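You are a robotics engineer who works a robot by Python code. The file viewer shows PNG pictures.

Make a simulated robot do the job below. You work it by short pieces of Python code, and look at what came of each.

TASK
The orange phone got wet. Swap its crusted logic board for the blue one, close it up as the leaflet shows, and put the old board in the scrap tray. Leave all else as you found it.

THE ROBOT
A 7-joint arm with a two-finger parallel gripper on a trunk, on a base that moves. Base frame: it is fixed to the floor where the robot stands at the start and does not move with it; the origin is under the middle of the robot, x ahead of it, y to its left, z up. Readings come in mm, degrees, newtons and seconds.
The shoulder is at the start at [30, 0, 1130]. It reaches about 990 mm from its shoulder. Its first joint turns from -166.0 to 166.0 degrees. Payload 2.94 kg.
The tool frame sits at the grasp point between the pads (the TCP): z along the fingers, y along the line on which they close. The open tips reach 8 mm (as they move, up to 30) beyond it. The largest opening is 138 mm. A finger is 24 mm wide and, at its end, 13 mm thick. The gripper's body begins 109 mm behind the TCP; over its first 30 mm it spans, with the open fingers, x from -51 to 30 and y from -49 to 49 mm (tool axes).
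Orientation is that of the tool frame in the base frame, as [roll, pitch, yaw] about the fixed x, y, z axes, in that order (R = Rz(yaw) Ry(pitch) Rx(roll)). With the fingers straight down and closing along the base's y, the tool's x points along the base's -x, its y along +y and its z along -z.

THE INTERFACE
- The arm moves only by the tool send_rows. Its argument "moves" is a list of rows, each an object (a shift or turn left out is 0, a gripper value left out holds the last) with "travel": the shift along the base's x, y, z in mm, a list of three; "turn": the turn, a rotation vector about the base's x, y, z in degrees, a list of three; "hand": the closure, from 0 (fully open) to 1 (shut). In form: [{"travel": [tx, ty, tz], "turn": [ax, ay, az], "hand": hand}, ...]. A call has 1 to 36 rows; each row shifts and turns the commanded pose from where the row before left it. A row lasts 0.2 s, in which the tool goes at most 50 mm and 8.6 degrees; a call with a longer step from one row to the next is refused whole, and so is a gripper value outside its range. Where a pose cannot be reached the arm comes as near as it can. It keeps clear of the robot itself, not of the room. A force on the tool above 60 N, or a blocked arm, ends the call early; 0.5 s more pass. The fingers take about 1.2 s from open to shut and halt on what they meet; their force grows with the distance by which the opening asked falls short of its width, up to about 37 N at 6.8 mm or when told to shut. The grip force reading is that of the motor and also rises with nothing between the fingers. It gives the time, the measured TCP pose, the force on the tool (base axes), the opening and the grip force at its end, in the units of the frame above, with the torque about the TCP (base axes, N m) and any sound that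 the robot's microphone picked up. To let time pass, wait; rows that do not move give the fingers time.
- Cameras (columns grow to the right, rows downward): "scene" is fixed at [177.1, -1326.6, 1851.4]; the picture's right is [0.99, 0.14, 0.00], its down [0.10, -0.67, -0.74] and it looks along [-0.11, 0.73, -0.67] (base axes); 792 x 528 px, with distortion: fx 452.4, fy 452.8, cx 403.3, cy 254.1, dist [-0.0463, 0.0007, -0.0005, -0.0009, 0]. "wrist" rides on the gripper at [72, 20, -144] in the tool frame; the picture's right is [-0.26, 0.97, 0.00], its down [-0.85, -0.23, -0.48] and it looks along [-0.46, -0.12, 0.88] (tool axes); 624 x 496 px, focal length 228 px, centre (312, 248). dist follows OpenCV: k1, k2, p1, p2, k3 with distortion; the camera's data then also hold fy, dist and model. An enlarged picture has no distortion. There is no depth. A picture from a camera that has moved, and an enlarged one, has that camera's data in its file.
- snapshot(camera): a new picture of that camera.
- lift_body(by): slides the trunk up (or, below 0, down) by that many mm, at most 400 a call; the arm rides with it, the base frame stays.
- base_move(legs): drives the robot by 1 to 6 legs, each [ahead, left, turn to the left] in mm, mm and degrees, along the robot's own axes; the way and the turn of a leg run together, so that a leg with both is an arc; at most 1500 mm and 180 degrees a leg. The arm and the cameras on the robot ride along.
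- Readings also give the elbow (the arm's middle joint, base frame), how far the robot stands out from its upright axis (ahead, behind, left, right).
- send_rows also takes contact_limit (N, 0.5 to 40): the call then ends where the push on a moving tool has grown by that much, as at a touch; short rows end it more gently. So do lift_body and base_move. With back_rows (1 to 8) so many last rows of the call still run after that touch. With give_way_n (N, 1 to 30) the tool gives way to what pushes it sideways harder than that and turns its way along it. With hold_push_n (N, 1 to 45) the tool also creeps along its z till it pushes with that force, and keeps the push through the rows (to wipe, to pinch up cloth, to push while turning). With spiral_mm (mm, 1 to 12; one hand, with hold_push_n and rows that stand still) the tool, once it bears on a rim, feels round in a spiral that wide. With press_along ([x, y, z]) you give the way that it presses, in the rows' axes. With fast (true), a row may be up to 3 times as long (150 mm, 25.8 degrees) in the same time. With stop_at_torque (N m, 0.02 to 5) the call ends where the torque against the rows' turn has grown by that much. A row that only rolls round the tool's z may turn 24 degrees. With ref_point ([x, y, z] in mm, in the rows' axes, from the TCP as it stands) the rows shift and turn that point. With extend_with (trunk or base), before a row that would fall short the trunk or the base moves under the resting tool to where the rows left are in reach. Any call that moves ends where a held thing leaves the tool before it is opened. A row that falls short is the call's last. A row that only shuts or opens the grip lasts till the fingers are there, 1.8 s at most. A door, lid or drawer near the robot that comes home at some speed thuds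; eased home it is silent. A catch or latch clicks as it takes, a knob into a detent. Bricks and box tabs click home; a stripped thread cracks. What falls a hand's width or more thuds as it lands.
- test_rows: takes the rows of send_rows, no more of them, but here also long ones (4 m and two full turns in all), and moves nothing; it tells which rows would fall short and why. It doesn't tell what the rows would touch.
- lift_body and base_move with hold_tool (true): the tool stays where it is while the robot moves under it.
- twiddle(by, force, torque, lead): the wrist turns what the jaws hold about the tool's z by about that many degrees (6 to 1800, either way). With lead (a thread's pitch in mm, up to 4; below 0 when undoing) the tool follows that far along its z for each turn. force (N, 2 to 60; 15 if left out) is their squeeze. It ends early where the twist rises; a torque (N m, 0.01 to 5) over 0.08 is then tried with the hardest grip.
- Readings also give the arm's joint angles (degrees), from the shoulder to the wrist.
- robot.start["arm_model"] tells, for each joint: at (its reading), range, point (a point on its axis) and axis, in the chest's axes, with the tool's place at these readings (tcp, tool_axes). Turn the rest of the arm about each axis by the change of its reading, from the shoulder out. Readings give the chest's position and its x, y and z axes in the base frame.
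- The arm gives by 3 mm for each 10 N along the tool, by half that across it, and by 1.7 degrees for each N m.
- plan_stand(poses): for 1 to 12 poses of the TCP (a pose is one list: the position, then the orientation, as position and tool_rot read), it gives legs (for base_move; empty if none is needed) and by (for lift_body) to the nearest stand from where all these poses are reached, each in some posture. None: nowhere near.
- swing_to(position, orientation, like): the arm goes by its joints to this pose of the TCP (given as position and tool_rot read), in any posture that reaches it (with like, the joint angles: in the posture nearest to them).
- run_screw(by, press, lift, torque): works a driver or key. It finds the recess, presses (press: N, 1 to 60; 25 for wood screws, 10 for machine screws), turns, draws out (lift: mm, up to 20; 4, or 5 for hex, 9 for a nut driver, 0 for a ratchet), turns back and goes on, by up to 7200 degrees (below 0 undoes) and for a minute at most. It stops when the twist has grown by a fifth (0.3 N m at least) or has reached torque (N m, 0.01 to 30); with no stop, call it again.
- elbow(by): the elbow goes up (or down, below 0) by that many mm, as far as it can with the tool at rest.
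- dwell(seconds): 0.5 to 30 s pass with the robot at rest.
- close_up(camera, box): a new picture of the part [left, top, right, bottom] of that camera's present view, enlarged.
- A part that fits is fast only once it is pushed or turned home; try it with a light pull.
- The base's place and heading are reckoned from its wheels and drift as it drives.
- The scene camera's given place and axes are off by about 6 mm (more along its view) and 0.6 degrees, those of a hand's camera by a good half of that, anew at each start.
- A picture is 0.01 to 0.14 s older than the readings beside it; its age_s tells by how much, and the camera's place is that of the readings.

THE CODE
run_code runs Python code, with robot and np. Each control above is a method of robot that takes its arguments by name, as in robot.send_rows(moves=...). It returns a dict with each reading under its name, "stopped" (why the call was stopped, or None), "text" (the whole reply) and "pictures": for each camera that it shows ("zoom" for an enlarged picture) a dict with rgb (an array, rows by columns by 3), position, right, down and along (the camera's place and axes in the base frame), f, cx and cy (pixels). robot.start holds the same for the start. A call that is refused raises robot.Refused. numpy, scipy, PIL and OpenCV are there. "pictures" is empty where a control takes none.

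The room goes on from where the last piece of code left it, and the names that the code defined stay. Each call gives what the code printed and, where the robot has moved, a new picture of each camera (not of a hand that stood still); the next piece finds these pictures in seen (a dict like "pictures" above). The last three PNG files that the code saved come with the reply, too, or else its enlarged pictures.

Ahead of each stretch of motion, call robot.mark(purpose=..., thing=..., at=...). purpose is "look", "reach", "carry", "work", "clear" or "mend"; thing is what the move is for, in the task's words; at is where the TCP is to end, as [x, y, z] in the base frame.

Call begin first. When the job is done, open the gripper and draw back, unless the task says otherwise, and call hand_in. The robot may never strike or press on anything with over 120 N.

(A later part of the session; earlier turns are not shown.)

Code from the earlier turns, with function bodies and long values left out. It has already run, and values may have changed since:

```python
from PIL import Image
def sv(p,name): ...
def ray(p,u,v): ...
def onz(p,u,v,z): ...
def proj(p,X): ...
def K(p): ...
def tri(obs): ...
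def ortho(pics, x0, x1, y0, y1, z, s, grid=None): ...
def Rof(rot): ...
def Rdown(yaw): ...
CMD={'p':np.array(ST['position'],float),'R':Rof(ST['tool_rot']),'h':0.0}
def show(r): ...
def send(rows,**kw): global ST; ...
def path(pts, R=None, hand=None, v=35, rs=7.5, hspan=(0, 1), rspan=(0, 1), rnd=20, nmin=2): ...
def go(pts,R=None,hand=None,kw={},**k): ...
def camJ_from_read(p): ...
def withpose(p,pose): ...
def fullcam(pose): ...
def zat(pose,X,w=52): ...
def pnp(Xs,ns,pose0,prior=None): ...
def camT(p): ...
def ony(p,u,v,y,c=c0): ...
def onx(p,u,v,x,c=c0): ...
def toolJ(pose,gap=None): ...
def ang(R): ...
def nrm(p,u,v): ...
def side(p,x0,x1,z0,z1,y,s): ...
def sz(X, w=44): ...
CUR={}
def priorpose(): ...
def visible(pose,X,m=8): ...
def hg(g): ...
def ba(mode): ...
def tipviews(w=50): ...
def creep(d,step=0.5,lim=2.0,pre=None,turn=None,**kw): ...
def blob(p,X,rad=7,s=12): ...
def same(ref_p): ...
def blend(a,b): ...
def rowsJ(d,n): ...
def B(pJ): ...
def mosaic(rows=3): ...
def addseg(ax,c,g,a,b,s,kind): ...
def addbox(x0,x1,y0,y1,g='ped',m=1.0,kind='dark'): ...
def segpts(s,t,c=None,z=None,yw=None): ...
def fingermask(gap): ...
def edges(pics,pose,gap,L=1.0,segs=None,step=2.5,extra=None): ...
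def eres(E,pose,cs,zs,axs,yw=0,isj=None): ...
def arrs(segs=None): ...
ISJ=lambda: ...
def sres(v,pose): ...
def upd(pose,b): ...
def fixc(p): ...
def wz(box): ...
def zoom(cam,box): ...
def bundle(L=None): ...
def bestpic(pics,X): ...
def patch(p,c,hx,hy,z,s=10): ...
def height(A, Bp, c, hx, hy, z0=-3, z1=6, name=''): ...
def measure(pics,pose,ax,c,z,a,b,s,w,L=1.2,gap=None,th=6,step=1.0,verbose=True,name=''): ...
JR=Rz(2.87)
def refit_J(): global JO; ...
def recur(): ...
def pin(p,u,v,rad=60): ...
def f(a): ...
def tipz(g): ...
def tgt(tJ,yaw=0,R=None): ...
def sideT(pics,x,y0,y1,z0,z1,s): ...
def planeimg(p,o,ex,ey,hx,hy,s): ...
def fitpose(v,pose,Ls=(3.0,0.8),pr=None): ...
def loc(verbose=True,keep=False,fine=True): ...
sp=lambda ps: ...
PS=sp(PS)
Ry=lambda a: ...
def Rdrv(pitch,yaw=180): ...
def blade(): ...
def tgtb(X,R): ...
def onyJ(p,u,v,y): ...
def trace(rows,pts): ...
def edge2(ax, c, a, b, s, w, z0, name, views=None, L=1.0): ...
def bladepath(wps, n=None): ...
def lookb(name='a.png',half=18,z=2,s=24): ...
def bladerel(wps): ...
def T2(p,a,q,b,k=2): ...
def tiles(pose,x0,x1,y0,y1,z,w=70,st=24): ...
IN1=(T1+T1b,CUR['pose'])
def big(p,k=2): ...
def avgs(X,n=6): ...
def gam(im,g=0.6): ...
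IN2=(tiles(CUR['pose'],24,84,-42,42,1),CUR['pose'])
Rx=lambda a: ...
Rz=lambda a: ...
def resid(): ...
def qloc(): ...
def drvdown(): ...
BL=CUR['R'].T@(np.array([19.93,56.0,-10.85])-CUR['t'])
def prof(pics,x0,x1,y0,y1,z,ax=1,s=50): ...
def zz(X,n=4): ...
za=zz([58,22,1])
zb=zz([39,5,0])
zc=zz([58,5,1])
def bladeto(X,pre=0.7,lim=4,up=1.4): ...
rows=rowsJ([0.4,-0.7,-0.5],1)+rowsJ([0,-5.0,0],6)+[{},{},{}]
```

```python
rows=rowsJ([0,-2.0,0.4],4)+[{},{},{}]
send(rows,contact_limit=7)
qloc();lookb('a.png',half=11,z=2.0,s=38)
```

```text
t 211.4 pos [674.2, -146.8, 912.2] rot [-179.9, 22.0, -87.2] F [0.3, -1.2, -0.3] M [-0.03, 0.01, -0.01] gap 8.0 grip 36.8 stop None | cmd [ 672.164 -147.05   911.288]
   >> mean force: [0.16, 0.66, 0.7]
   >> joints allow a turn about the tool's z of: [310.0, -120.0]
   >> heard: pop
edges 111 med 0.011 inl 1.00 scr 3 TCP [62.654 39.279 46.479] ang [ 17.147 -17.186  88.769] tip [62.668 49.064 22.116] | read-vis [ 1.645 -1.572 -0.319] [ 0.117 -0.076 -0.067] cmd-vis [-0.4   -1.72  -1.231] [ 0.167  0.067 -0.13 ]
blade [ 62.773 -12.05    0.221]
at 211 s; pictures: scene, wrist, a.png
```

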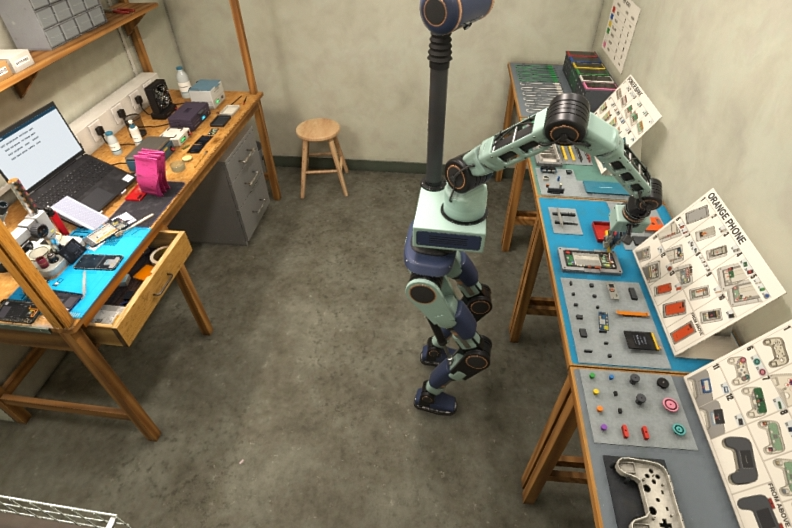

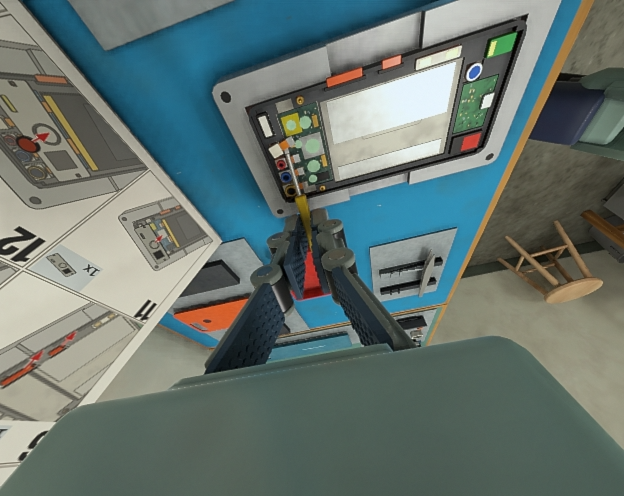

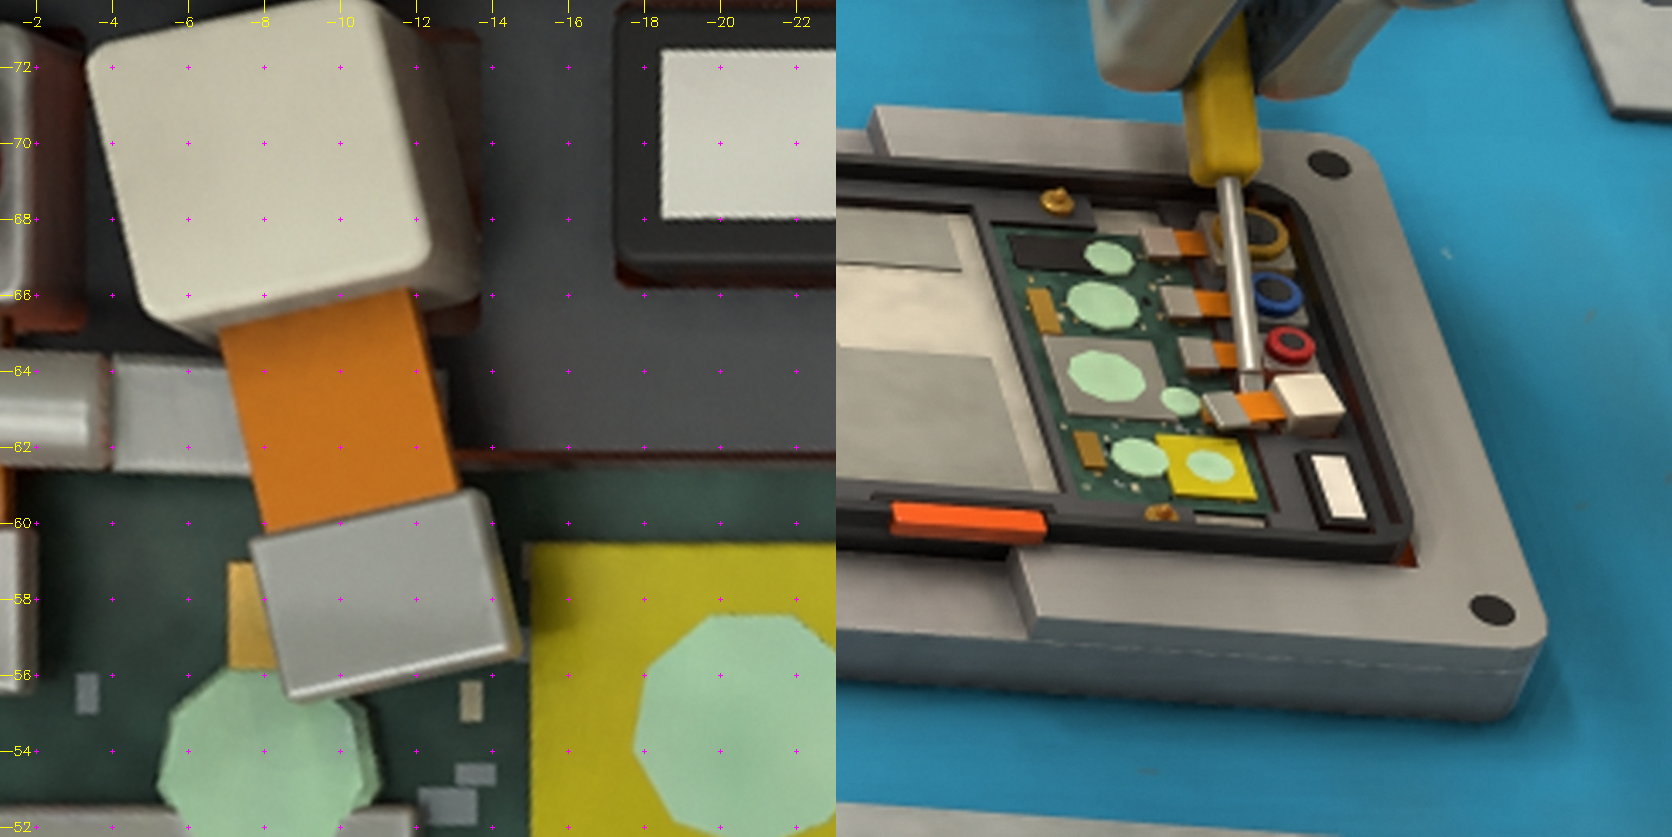

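```python
def pair(x0,x1,y0,y1,z,s,name='a.png',n=5,grid=2):
    X=[(x0+x1)/2,(y0+y1)/2,z]
    global PW,PSS
    PW=tiles(CUR['pose'],x0,x1,y0,y1,z,w=56,st=24) if max(x1-x0,y1-y0)>24 else [zat(CUR['pose'],X,56)]
    PSS=avgs(X,n)
    a=ortho(PW,x0,x1,y0,y1,z,s,grid);b=ortho([PSS],x0,x1,y0,y1,z,s,grid)
    Image.fromarray(gam(np.hstack([a,b]),0.85)).save(name)
    global PZ;PZ=z
def st2(a,b,z=None):
    z=PZ if z is None else z
    A_=np.zeros((3,3));bb=np.zeros(3);L=[]
    for o,q in ((CUR['pose'][0],a),(PS[0],b)):
        d=np.r_[q,z]-o;d/=np.linalg.norm(d);M=np.eye(3)-np.outer(d,d);A_+=M;bb+=M@o;L.append((o,d))
    X=np.linalg.solve(A_,bb);return np.round(X,2),round(float(np.linalg.norm(np.cross(X-L[0][0],L[0][1]))),2)
pair(53,77,-19,3,3.0,40);print(CUR['pose'][0])
```

```text
[ 41.507 -78.19  155.301]
at 211 s; pictures: a.png
```

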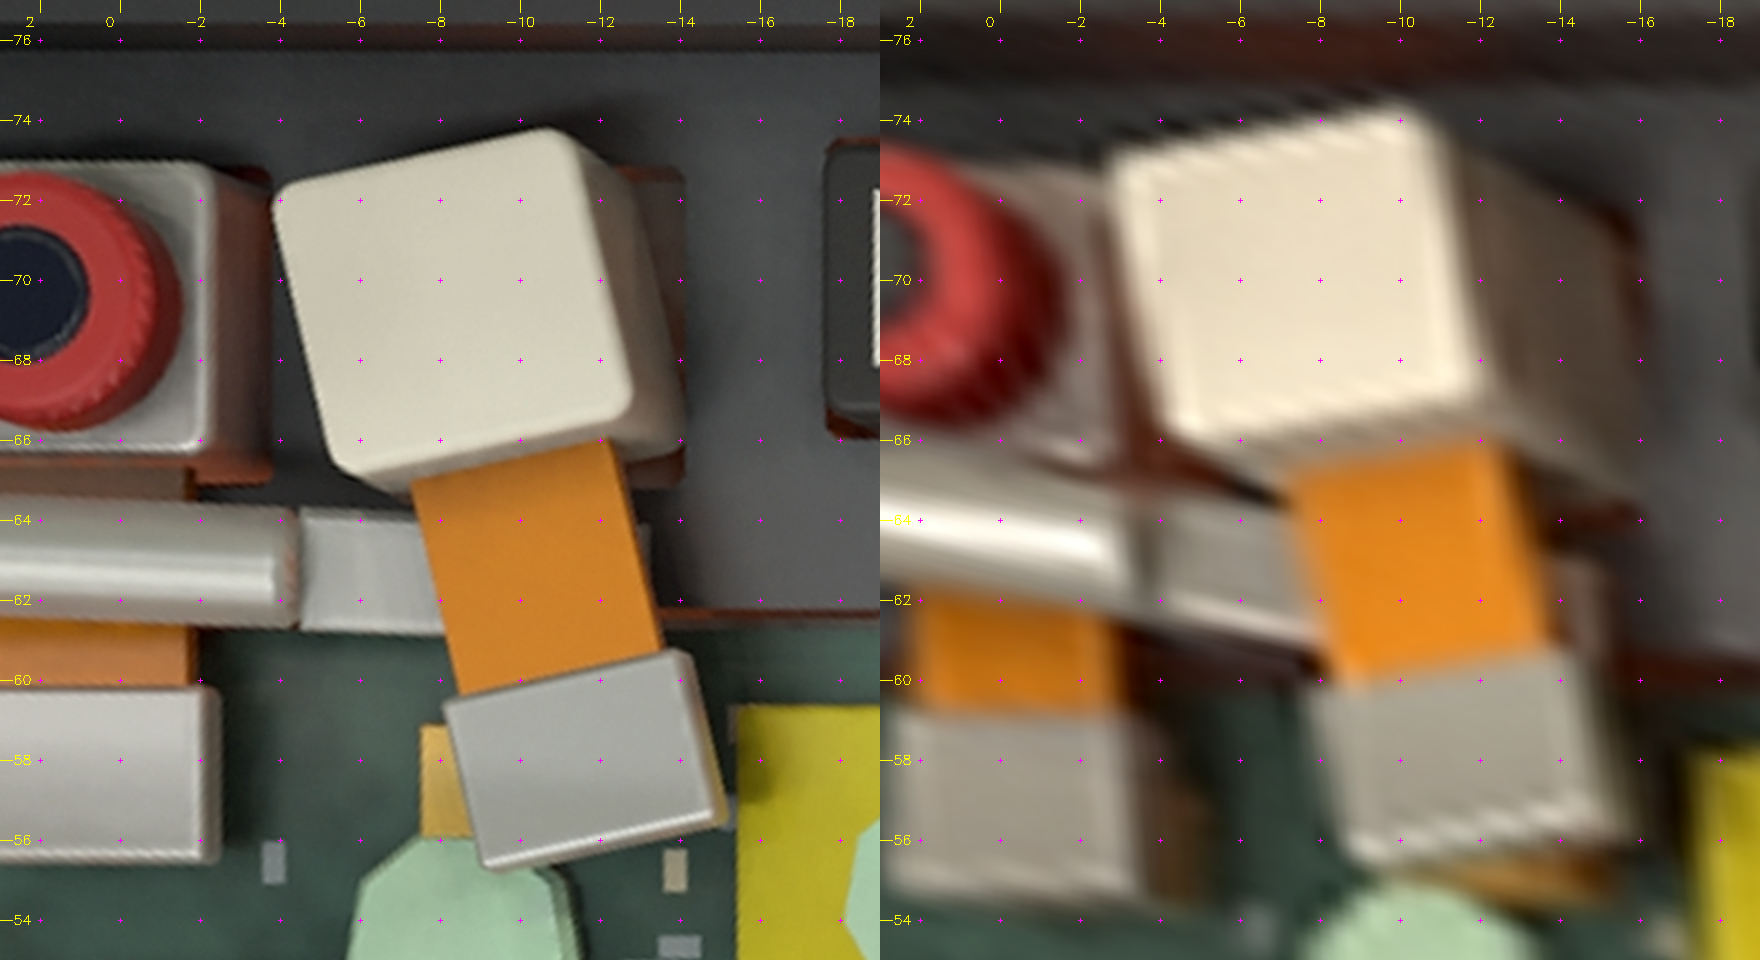

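```python
def Rr(p,roll,yaw=90): return Rdrv(p,yaw)@Rx(-roll)
print(Rr(22,20)@np.array([0,1,0]))
rows=bladerel([([0,0,1.8],Rr(22,20),5),([-1.5,-0.2,1.0],None,3),([-0.7,-0.2,1.2],None,2)])
t=robot.test_rows(moves=rows);print(t['text'])
robot.mark(purpose='work',thing='white camera (tip up with the driver)',at=(CMD['p']+sum(np.array(m['travel']) for m in rows)).tolist())
send(rows+[{}])
qloc();print(blade(),CUR['pose'][0])
pair(53,77,-19,3,4.0,40)
```

```text
[-0.94  -0.128  0.317]
every row is in reach
t 213.7 pos [678.4, -145.6, 913.0] rot [160.2, 21.8, -87.3] F [0.8, 0.6, -0.8] M [0.0, -0.02, -0.01] gap 8.0 grip 36.6 stop None | cmd [ 678.099 -146.656  913.996]
   >> joints allow a turn about the tool's z of: [300.0, -110.0]
edges 72 med 0.022 inl 1.00 scr 4 TCP [67.599 38.809 48.26 ] ang [32.597 -1.664 91.491] tip [58.716 48.027 25.338] | read-vis [ 0.955 -0.114 -1.3  ] [-0.06  -0.027 -0.037] cmd-vis [ 0.601 -1.154 -0.304] [0.191 0.208 0.038]
[ 59.531 -13.026   3.288] [ 96.63  -78.164 155.791]
at 214 s; pictures: scene, wrist, a.png
```

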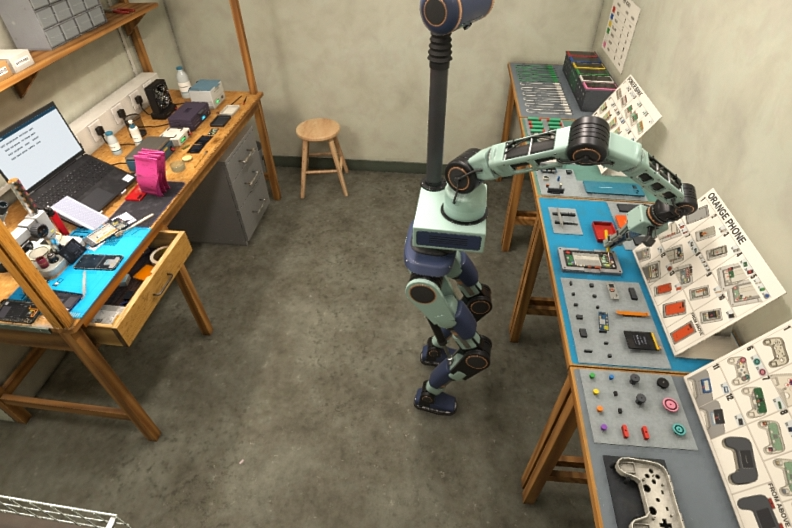

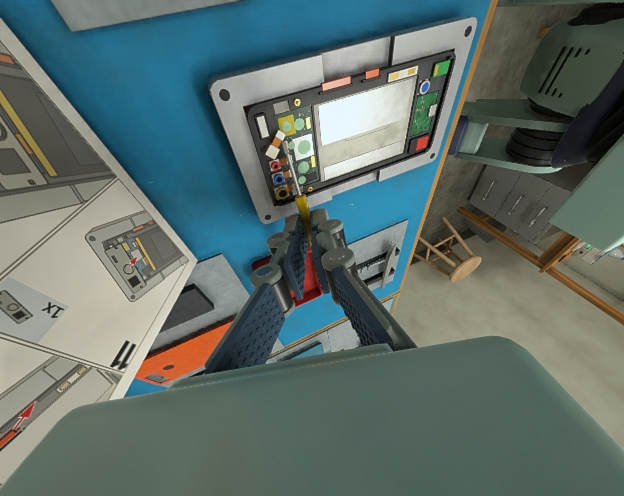

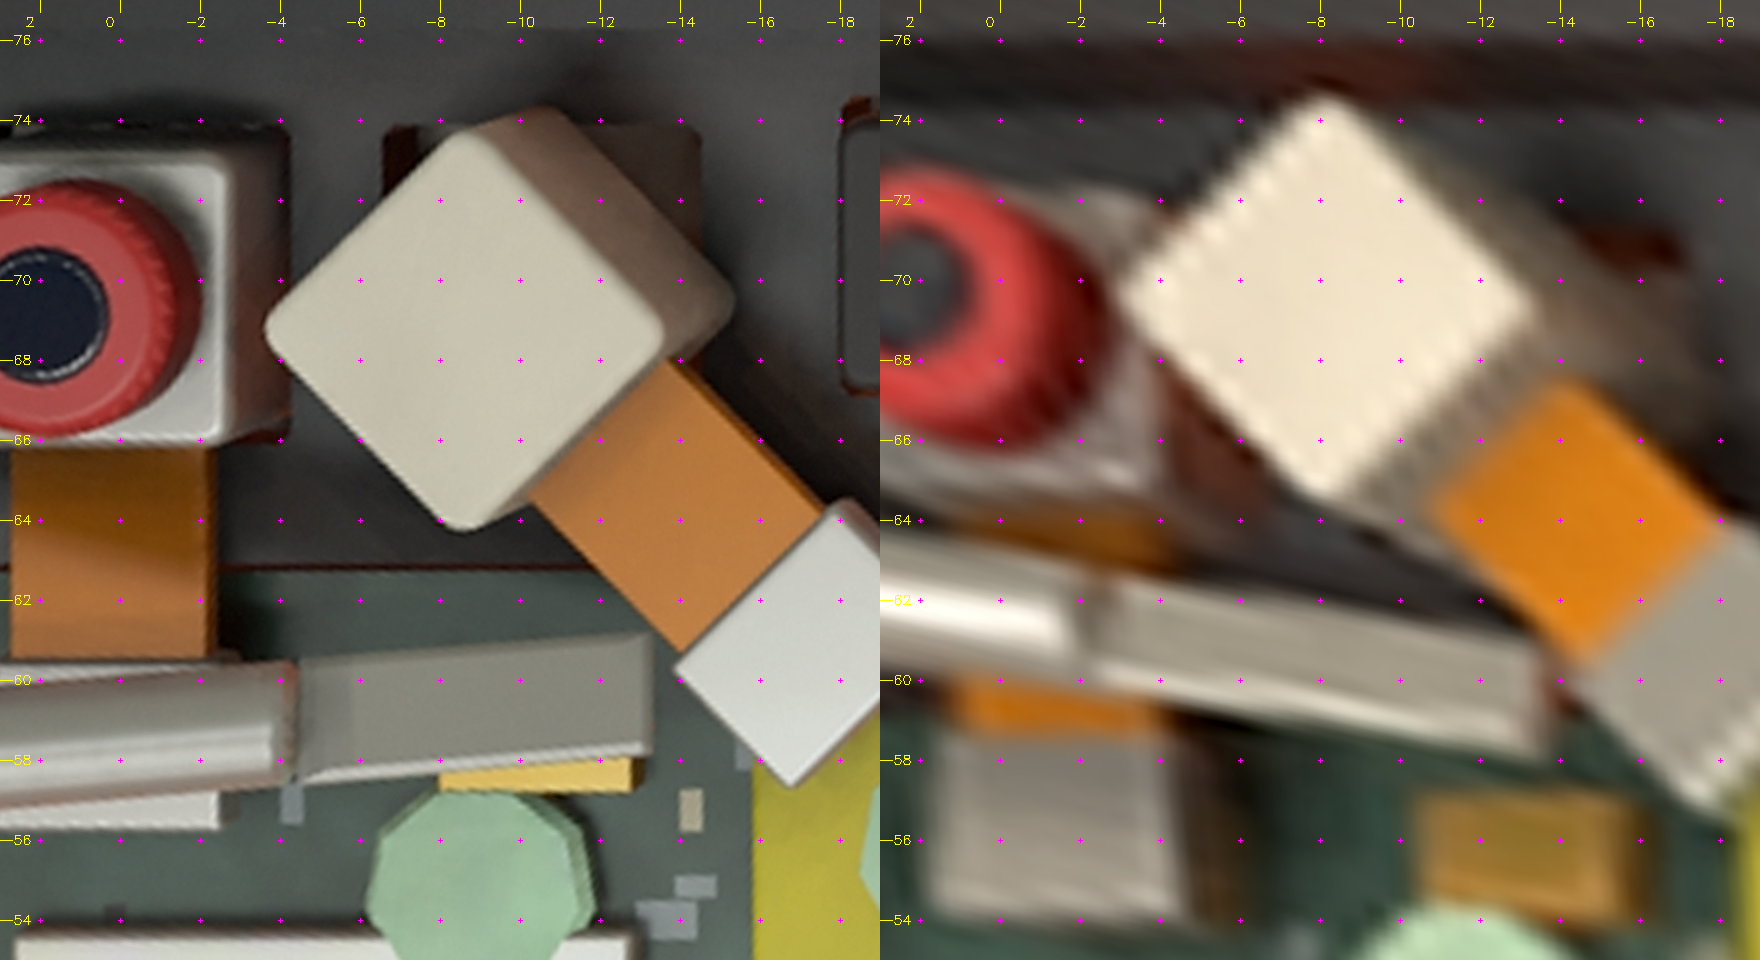

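```python
b=blade()
robot.mark(purpose='work',thing='red camera (unplug with the driver)',at=tgtb([62.6,5.7,0.5],Rr(22,0))[0].tolist())
rows=bladerel([([0.3,7,3.0],Rr(22,14),3),([62.4-b[0]-0.3,5.9-b[1]-7,4.2-b[2]-3.0],Rr(22,0),5)])
send(rows+[{}])
qloc();print(blade())
bladeto([62.6,5.5,0.35])
qloc();lookb('a.png',half=10,z=1.0,s=40)
```

```text
t 215.9 pos [671.9, -128.0, 916.9] rot [180.0, 21.9, -87.4] F [0.4, 0.3, -0.1] M [0.04, -0.01, 0.0] gap 8.0 grip 37.2 stop None | cmd [ 671.905 -128.514  916.201]
   >> joints allow a turn about the tool's z of: [310.0, -120.0]
edges 129 med 0.014 inl 1.00 scr 2 TCP [62.609 57.516 50.995] ang [ 17.299 -17.125  88.527] tip [62.583 67.331 26.644] | read-vis [ 0.334 -0.918 -0.135] [-0.054 -0.16  -0.025] cmd-vis [ 0.313 -1.432 -0.835] [ 0.096 -0.11   0.074]
[62.403  6.245  4.674]
t 217.5 pos [672.4, -127.4, 912.3] rot [180.0, 21.9, -87.4] F [-0.3, 2.7, 1.8] M [-0.07, 0.0, 0.01] gap 8.0 grip 37.3 stop None | cmd [ 672.139 -129.248  911.176]
   >> mean force: [-0.48, 1.72, 2.46]
   >> joints allow a turn about the tool's z of: [310.0, -120.0]
edges 127 med 0.012 inl 0.98 scr 2 TCP [63.169 56.899 46.373] ang [ 17.231 -17.066  88.573] tip [63.143 66.679 22.008] | read-vis [ 0.303  0.274 -0.113] [ 0.029 -0.147 -0.061] cmd-vis [-0.05  -1.559 -1.237] [ 0.179 -0.097  0.039]
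blade [63.005  5.56   0.127]
at 218 s; pictures: scene, wrist, a.png
```

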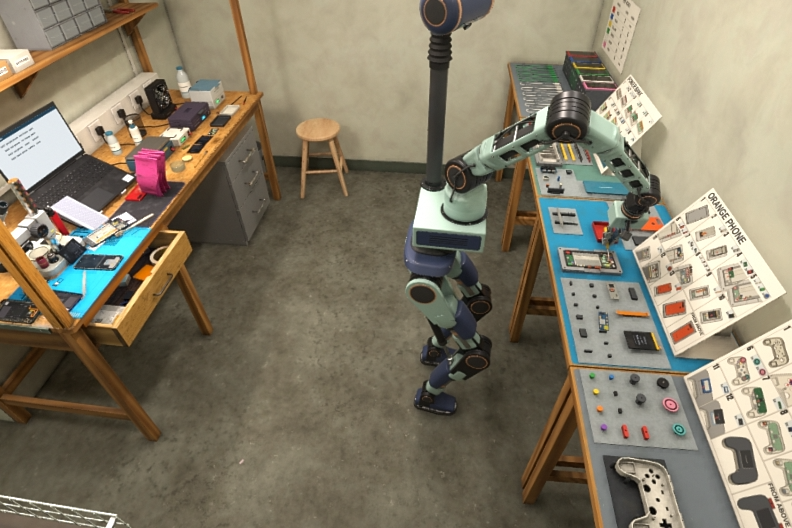

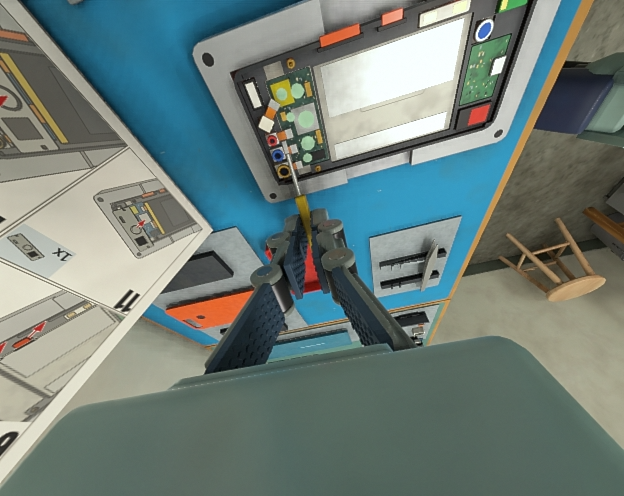

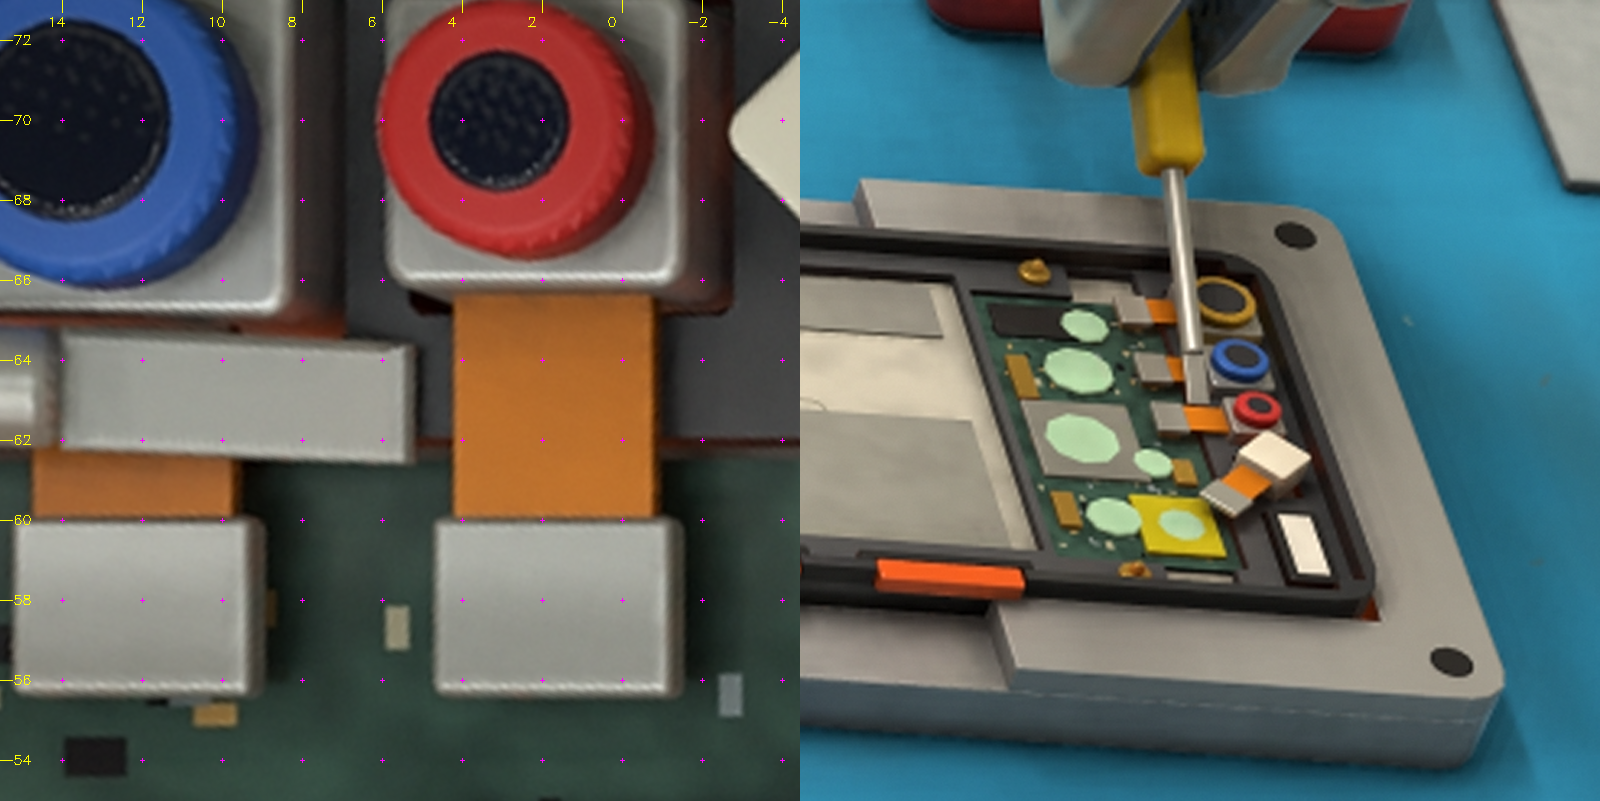

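```python
send(rowsJ([-0.3,-2.9,0.2],4)+[{},{},{}],contact_limit=5)
qloc();print(blade())
rows=bladerel([([0,0,0.2],Rr(22,10),5)])
send(rows+[{},{},{}])
qloc();lookb('a.png',half=11,z=1.5,s=38)
```

```text
t 219.1 pos [673.7, -129.7, 911.9] rot [180.0, 22.0, -87.4] F [0.1, 3.4, 3.2] M [-0.01, 0.01, 0.03] gap 8.0 grip 37.0 stop None | cmd [ 671.985 -132.159  911.376]
   >> mean force: [-0.36, 3.92, 3.47]
   >> joints allow a turn about the tool's z of: [310.0, -120.0]
edges 121 med 0.013 inl 0.98 scr 2 TCP [63.252 55.278 46.487] ang [ 17.372 -17.157  88.619] tip [63.206 65.119 22.147] | read-vis [ 1.403 -0.468 -0.627] [-0.016 -0.166 -0.128] cmd-vis [-0.433 -2.838 -1.151] [ 0.035 -0.117 -0.028]
[63.133  4.056  0.111]
t 220.8 pos [677.1, -131.6, 912.7] rot [170.0, 21.7, -87.5] F [0.0, 0.1, 0.3] M [0.0, 0.01, -0.01] gap 8.0 grip 37.1 stop None | cmd [ 676.108 -131.838  911.26 ]
   >> mean force: [0.11, 0.02, -0.07]
   >> joints allow a turn about the tool's z of: [310.0, -120.0]
   >> heard: pop
edges 120 med 0.013 inl 0.98 scr 2 TCP [66.956 53.843 46.261] ang [24.858 -9.301 90.116] tip [62.427 63.438 22.246] | read-vis [ 1.    -1.1    0.399] [-0.019 -0.067 -0.023] cmd-vis [-0.003 -1.289 -1.041] [ 0.331 -0.019  0.177]
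blade [62.598  2.283  0.468]
at 221 s; pictures: scene, wrist, a.png
```

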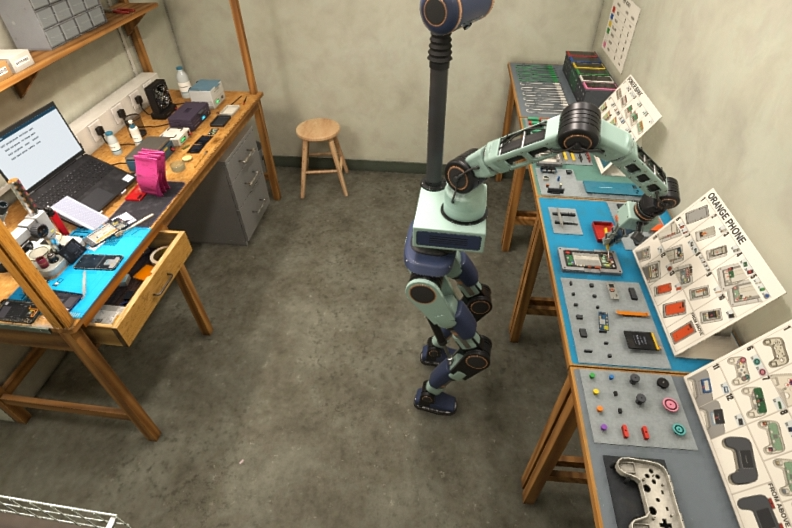

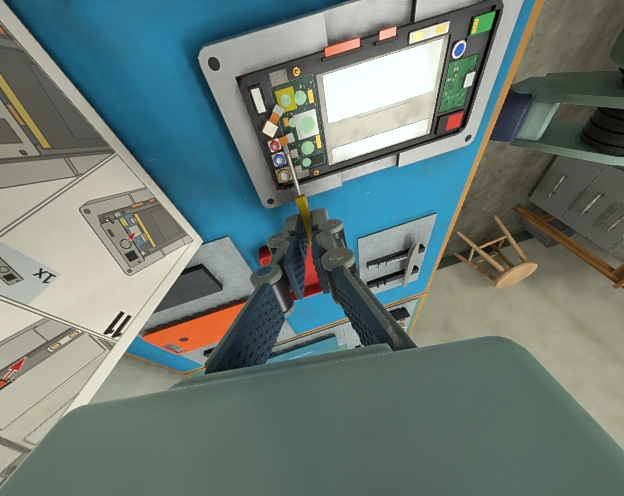

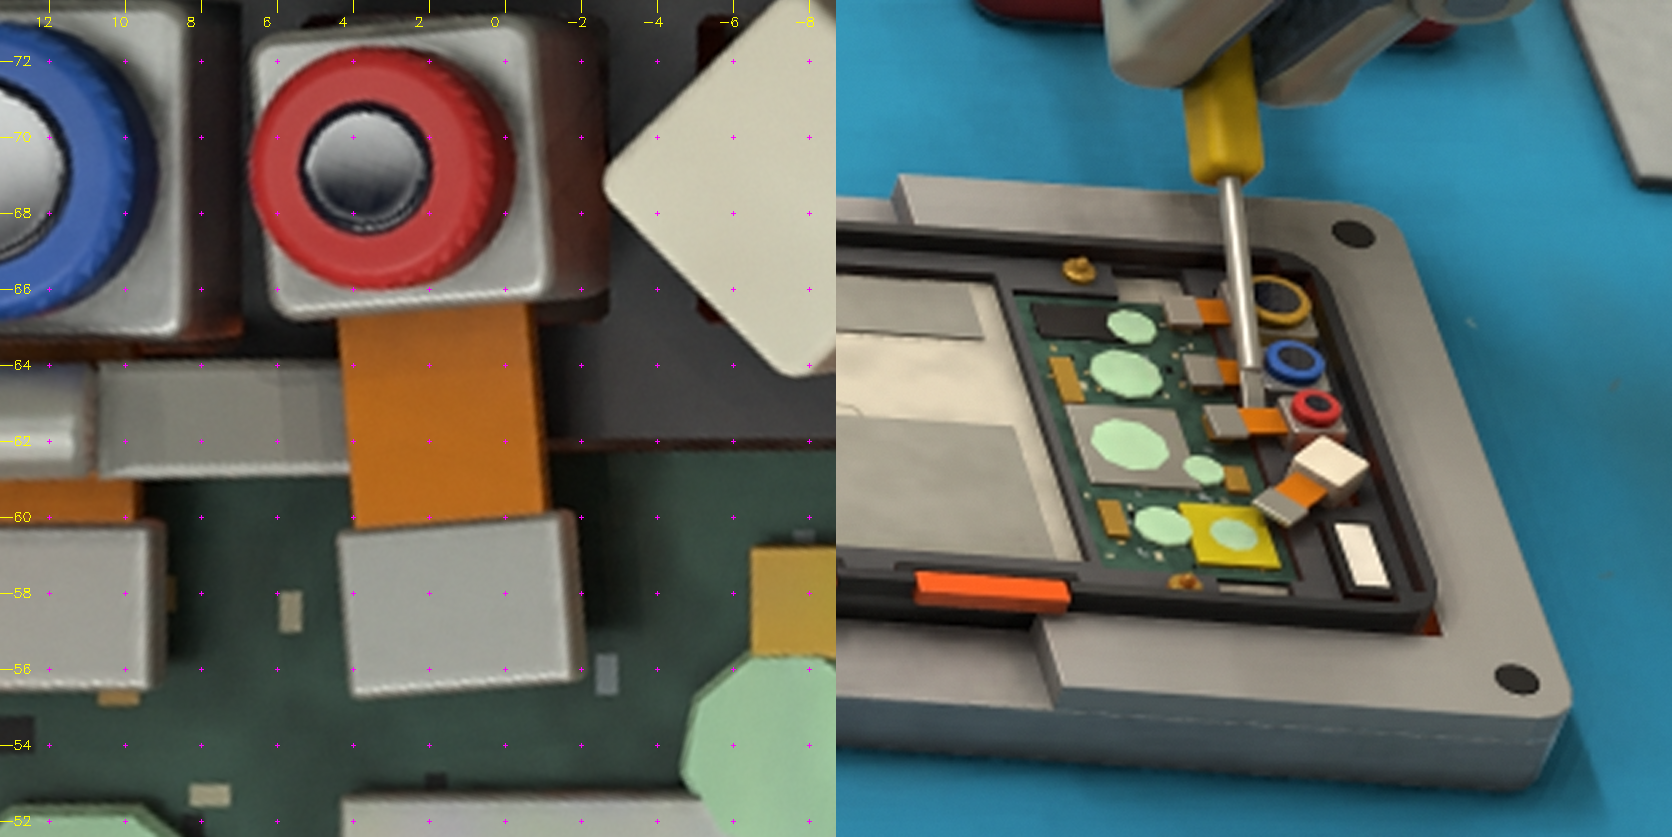

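```python
rows=bladerel([([-0.1,-3.0,0.3],Rr(13,10),4),([0.0,-0.2,3.6],Rr(8,16),5)])
print(np.round(trace(rows,[BL,[12,-17,26.3],[12,17,26.3]]),1)[[3,-1]])
send(rows+[{}],contact_limit=4)
qloc();print(blade(),CUR['pose'][0])
pair(53,77,-9,13,4.0,40)
```

```text
[[62.7 -1.8 -0.6 79.  50.9  6.1 45.5 49.7 11.9]
 [62.7 -2.   3.  78.3 51.3  3.4 45.7 50.1 12.7]]
t 223.1 pos [679.7, -123.8, 901.7] rot [164.0, 7.7, -87.3] F [0.0, 0.8, -0.8] M [0.01, 0.02, 0.02] gap 8.0 grip 36.6 stop None | cmd [ 678.126 -125.233  900.833]
   >> joints allow a turn about the tool's z of: [300.0, -120.0]
edges 125 med 0.032 inl 0.92 scr 3 TCP [69.38  60.469 35.312] ang [18.671  6.51  90.097] tip [62.135 63.899 10.311] | read-vis [ 1.564 -0.066  0.348] [-0.055 -0.046  0.024] cmd-vis [-0.08  -1.418 -0.519] [0.295 0.003 0.024]
[62.726 -0.696  3.862] [ 88.879 -26.988 169.697]
at 223 s; pictures: scene, wrist, a.png
```

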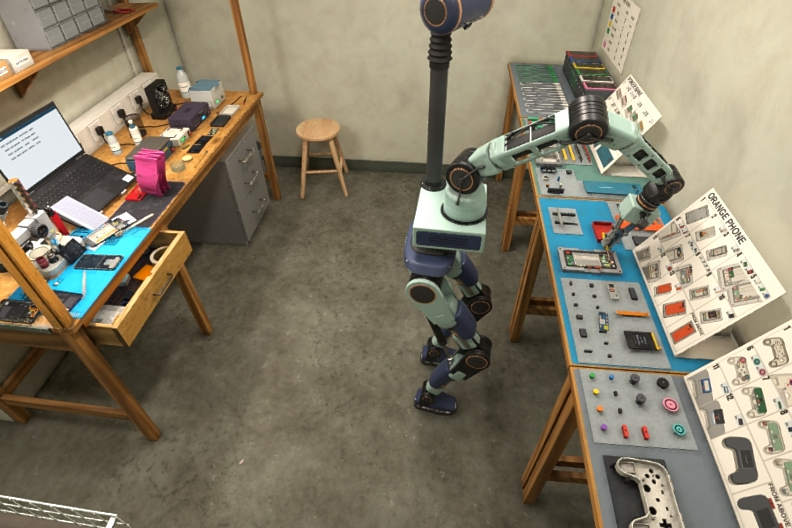

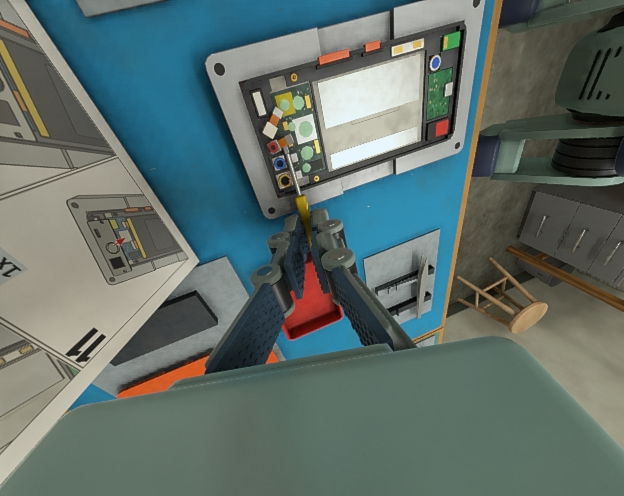

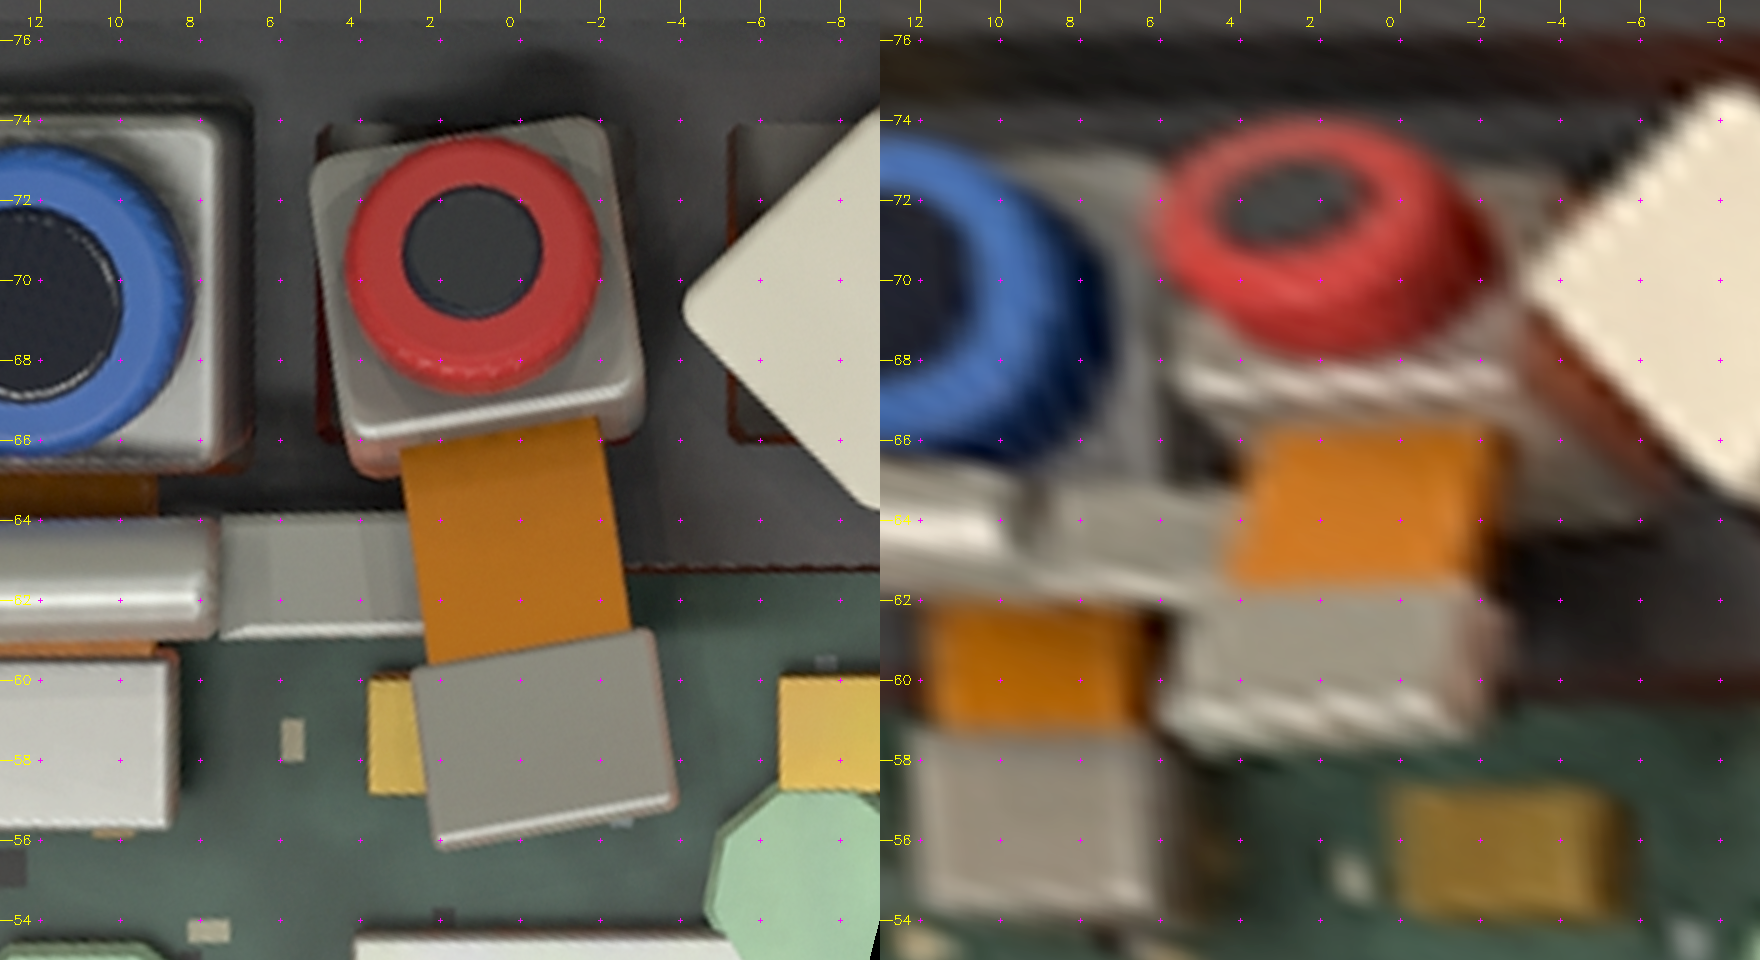

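```python
rows=bladerel([([-2.0,1.0,0.3],None,3),([0,0,-1.6],Rr(12,16),3)])
send(rows+[{}],contact_limit=3.5)
qloc();print(blade(),CUR['pose'][0])
pair(53,77,-9,13,4.0,40)
```

```text
t 225.0 pos [677.0, -126.2, 905.1] rot [164.1, 12.1, -87.3] F [0.4, 0.9, -0.5] M [0.04, 0.0, 0.04] gap 8.0 grip 36.6 stop None | cmd [ 676.194 -126.696  903.713]
   >> joints allow a turn about the tool's z of: [310.0, -120.0]
edges 128 med 0.019 inl 0.98 scr 2 TCP [67.061 58.965 38.304] ang [21.999  3.    90.535] tip [59.862 64.284 13.623] | read-vis [ 1.066 -0.824  0.756] [-0.019 -0.047 -0.022] cmd-vis [ 0.236 -1.279 -0.631] [-0.068  0.101 -0.001]
[60.499  0.368  2.279] [ 86.348 -38.456 165.683]
at 225 s; pictures: scene, wrist, a.png
```

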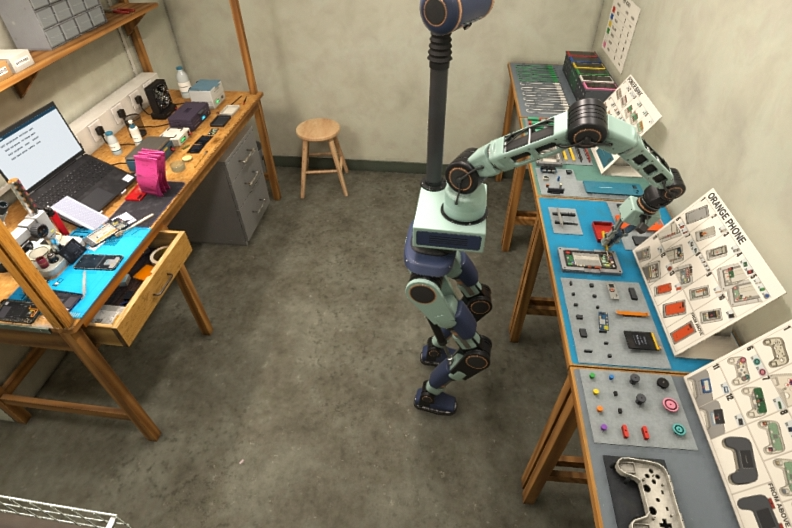

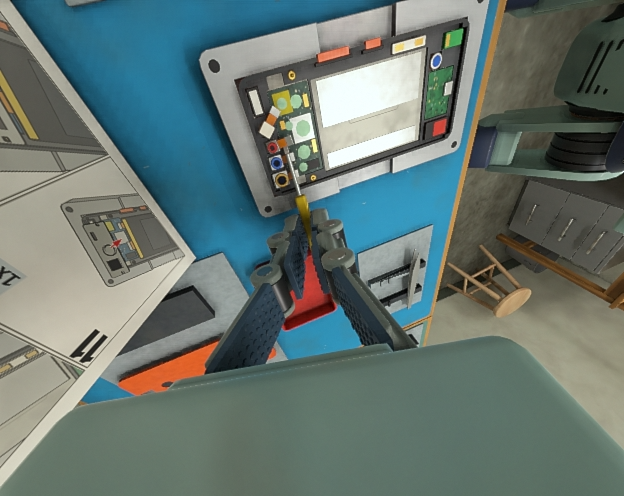

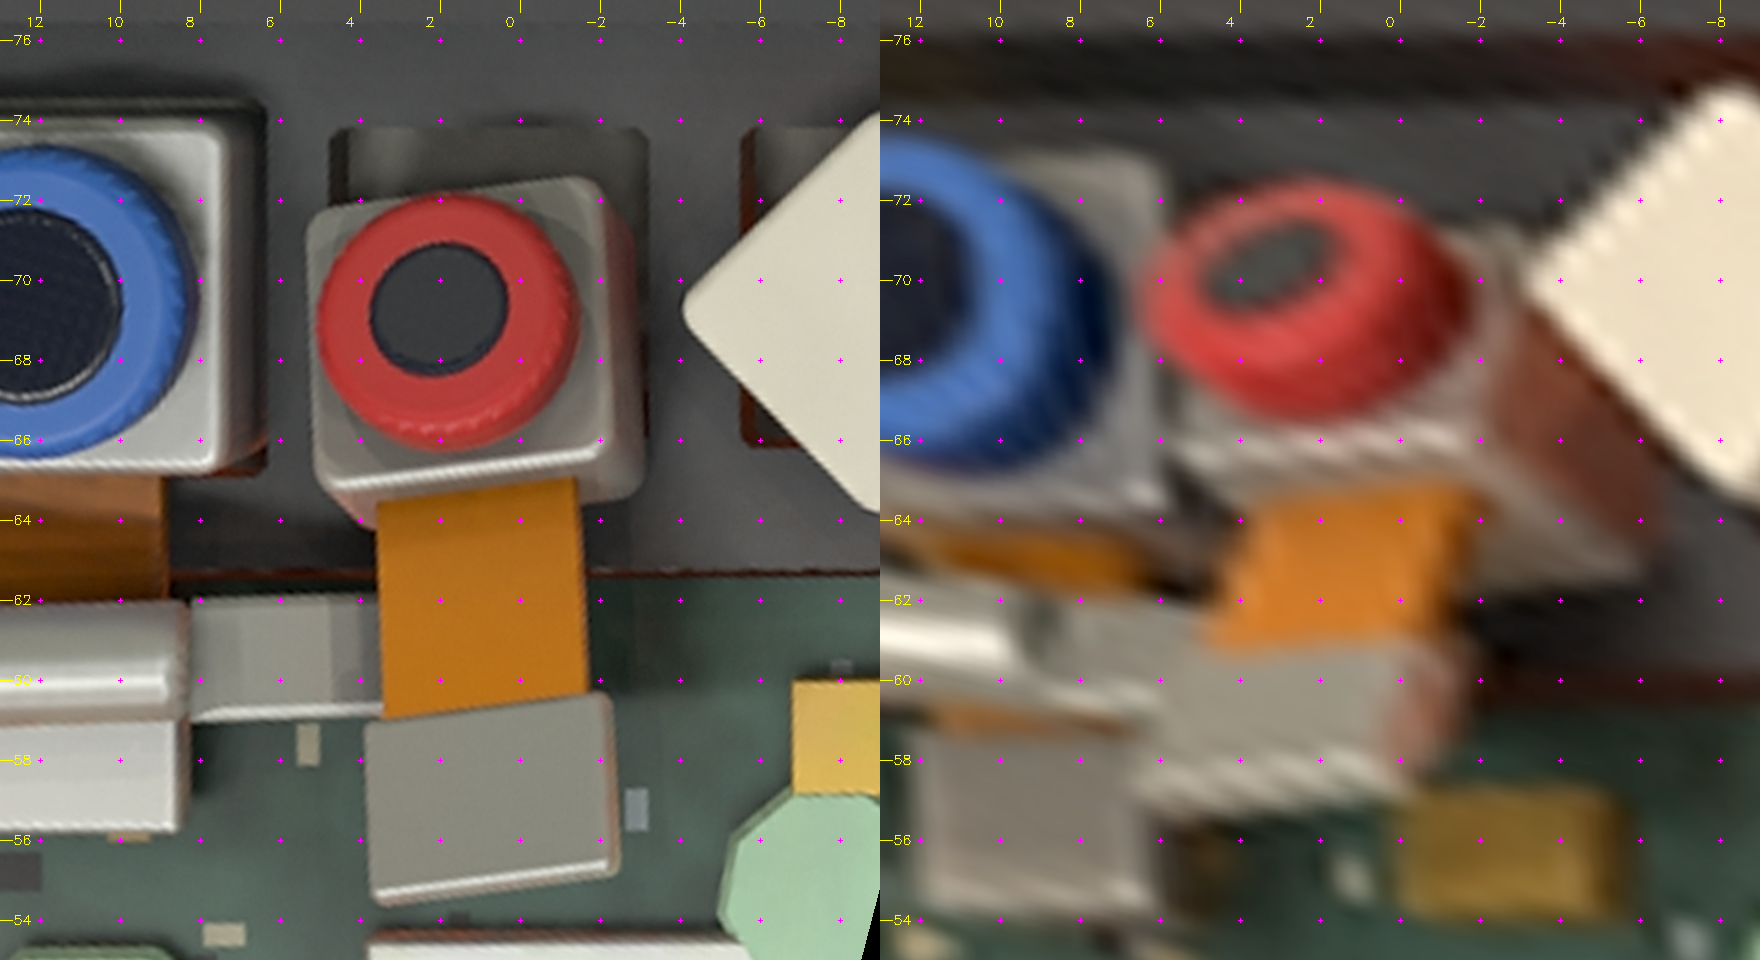

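```python
b=blade()
robot.mark(purpose='work',thing='blue camera (unplug and tip up with the driver)',at=tgtb([62,16,0.5],Rr(22,0))[0].tolist())
rows=bladerel([([0,6,0.6],Rr(15,12),3),([61.7-b[0],16.6-b[1]-6,4.0-b[2]-0.6],Rr(22,0),5)])
send(rows+[{}])
qloc();print(blade())
bladeto([61.9,16.0,0.3],pre=0.5)
qloc();lookb('a.png',half=10,z=1.0,s=40)
```

```text
t 226.9 pos [670.7, -118.0, 917.9] rot [-180.0, 21.7, -87.2] F [-0.3, 0.2, -0.6] M [-0.04, 0.0, -0.02] gap 8.0 grip 37.0 stop None | cmd [ 670.385 -118.19   915.898]
   >> joints allow a turn about the tool's z of: [310.0, -120.0]
edges 128 med 0.021 inl 1.00 scr 3 TCP [61.634 67.776 51.542] ang [ 17.045 -17.065  88.716] tip [61.649 77.503 27.156] | read-vis [ 0.611 -1.131  0.318] [-0.044 -0.007  0.035] cmd-vis [ 0.287 -1.305 -1.685] [ 0.306  0.042 -0.065]
[61.676 16.336  5.409]
t 228.4 pos [670.7, -117.8, 912.4] rot [179.9, 21.6, -87.2] F [-1.2, 2.1, 2.8] M [-0.09, -0.03, 0.0] gap 8.0 grip 36.8 stop None | cmd [ 670.626 -118.515  910.289]
   >> mean force: [-0.03, 0.73, 2.49]
   >> joints allow a turn about the tool's z of: [310.0, -120.0]
edges 128 med 0.021 inl 1.00 scr 3 TCP [61.794 67.668 46.181] ang [ 17.077 -16.891  88.807] tip [61.743 77.354 21.779] | read-vis [ 0.461 -0.822  0.179] [-0.049 -0.027 -0.032] cmd-vis [ 0.351 -1.532 -1.932] [ 0.401 -0.071 -0.17 ]
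blade [61.839 16.151  0.133]
at 228 s; pictures: scene, wrist, a.png
```

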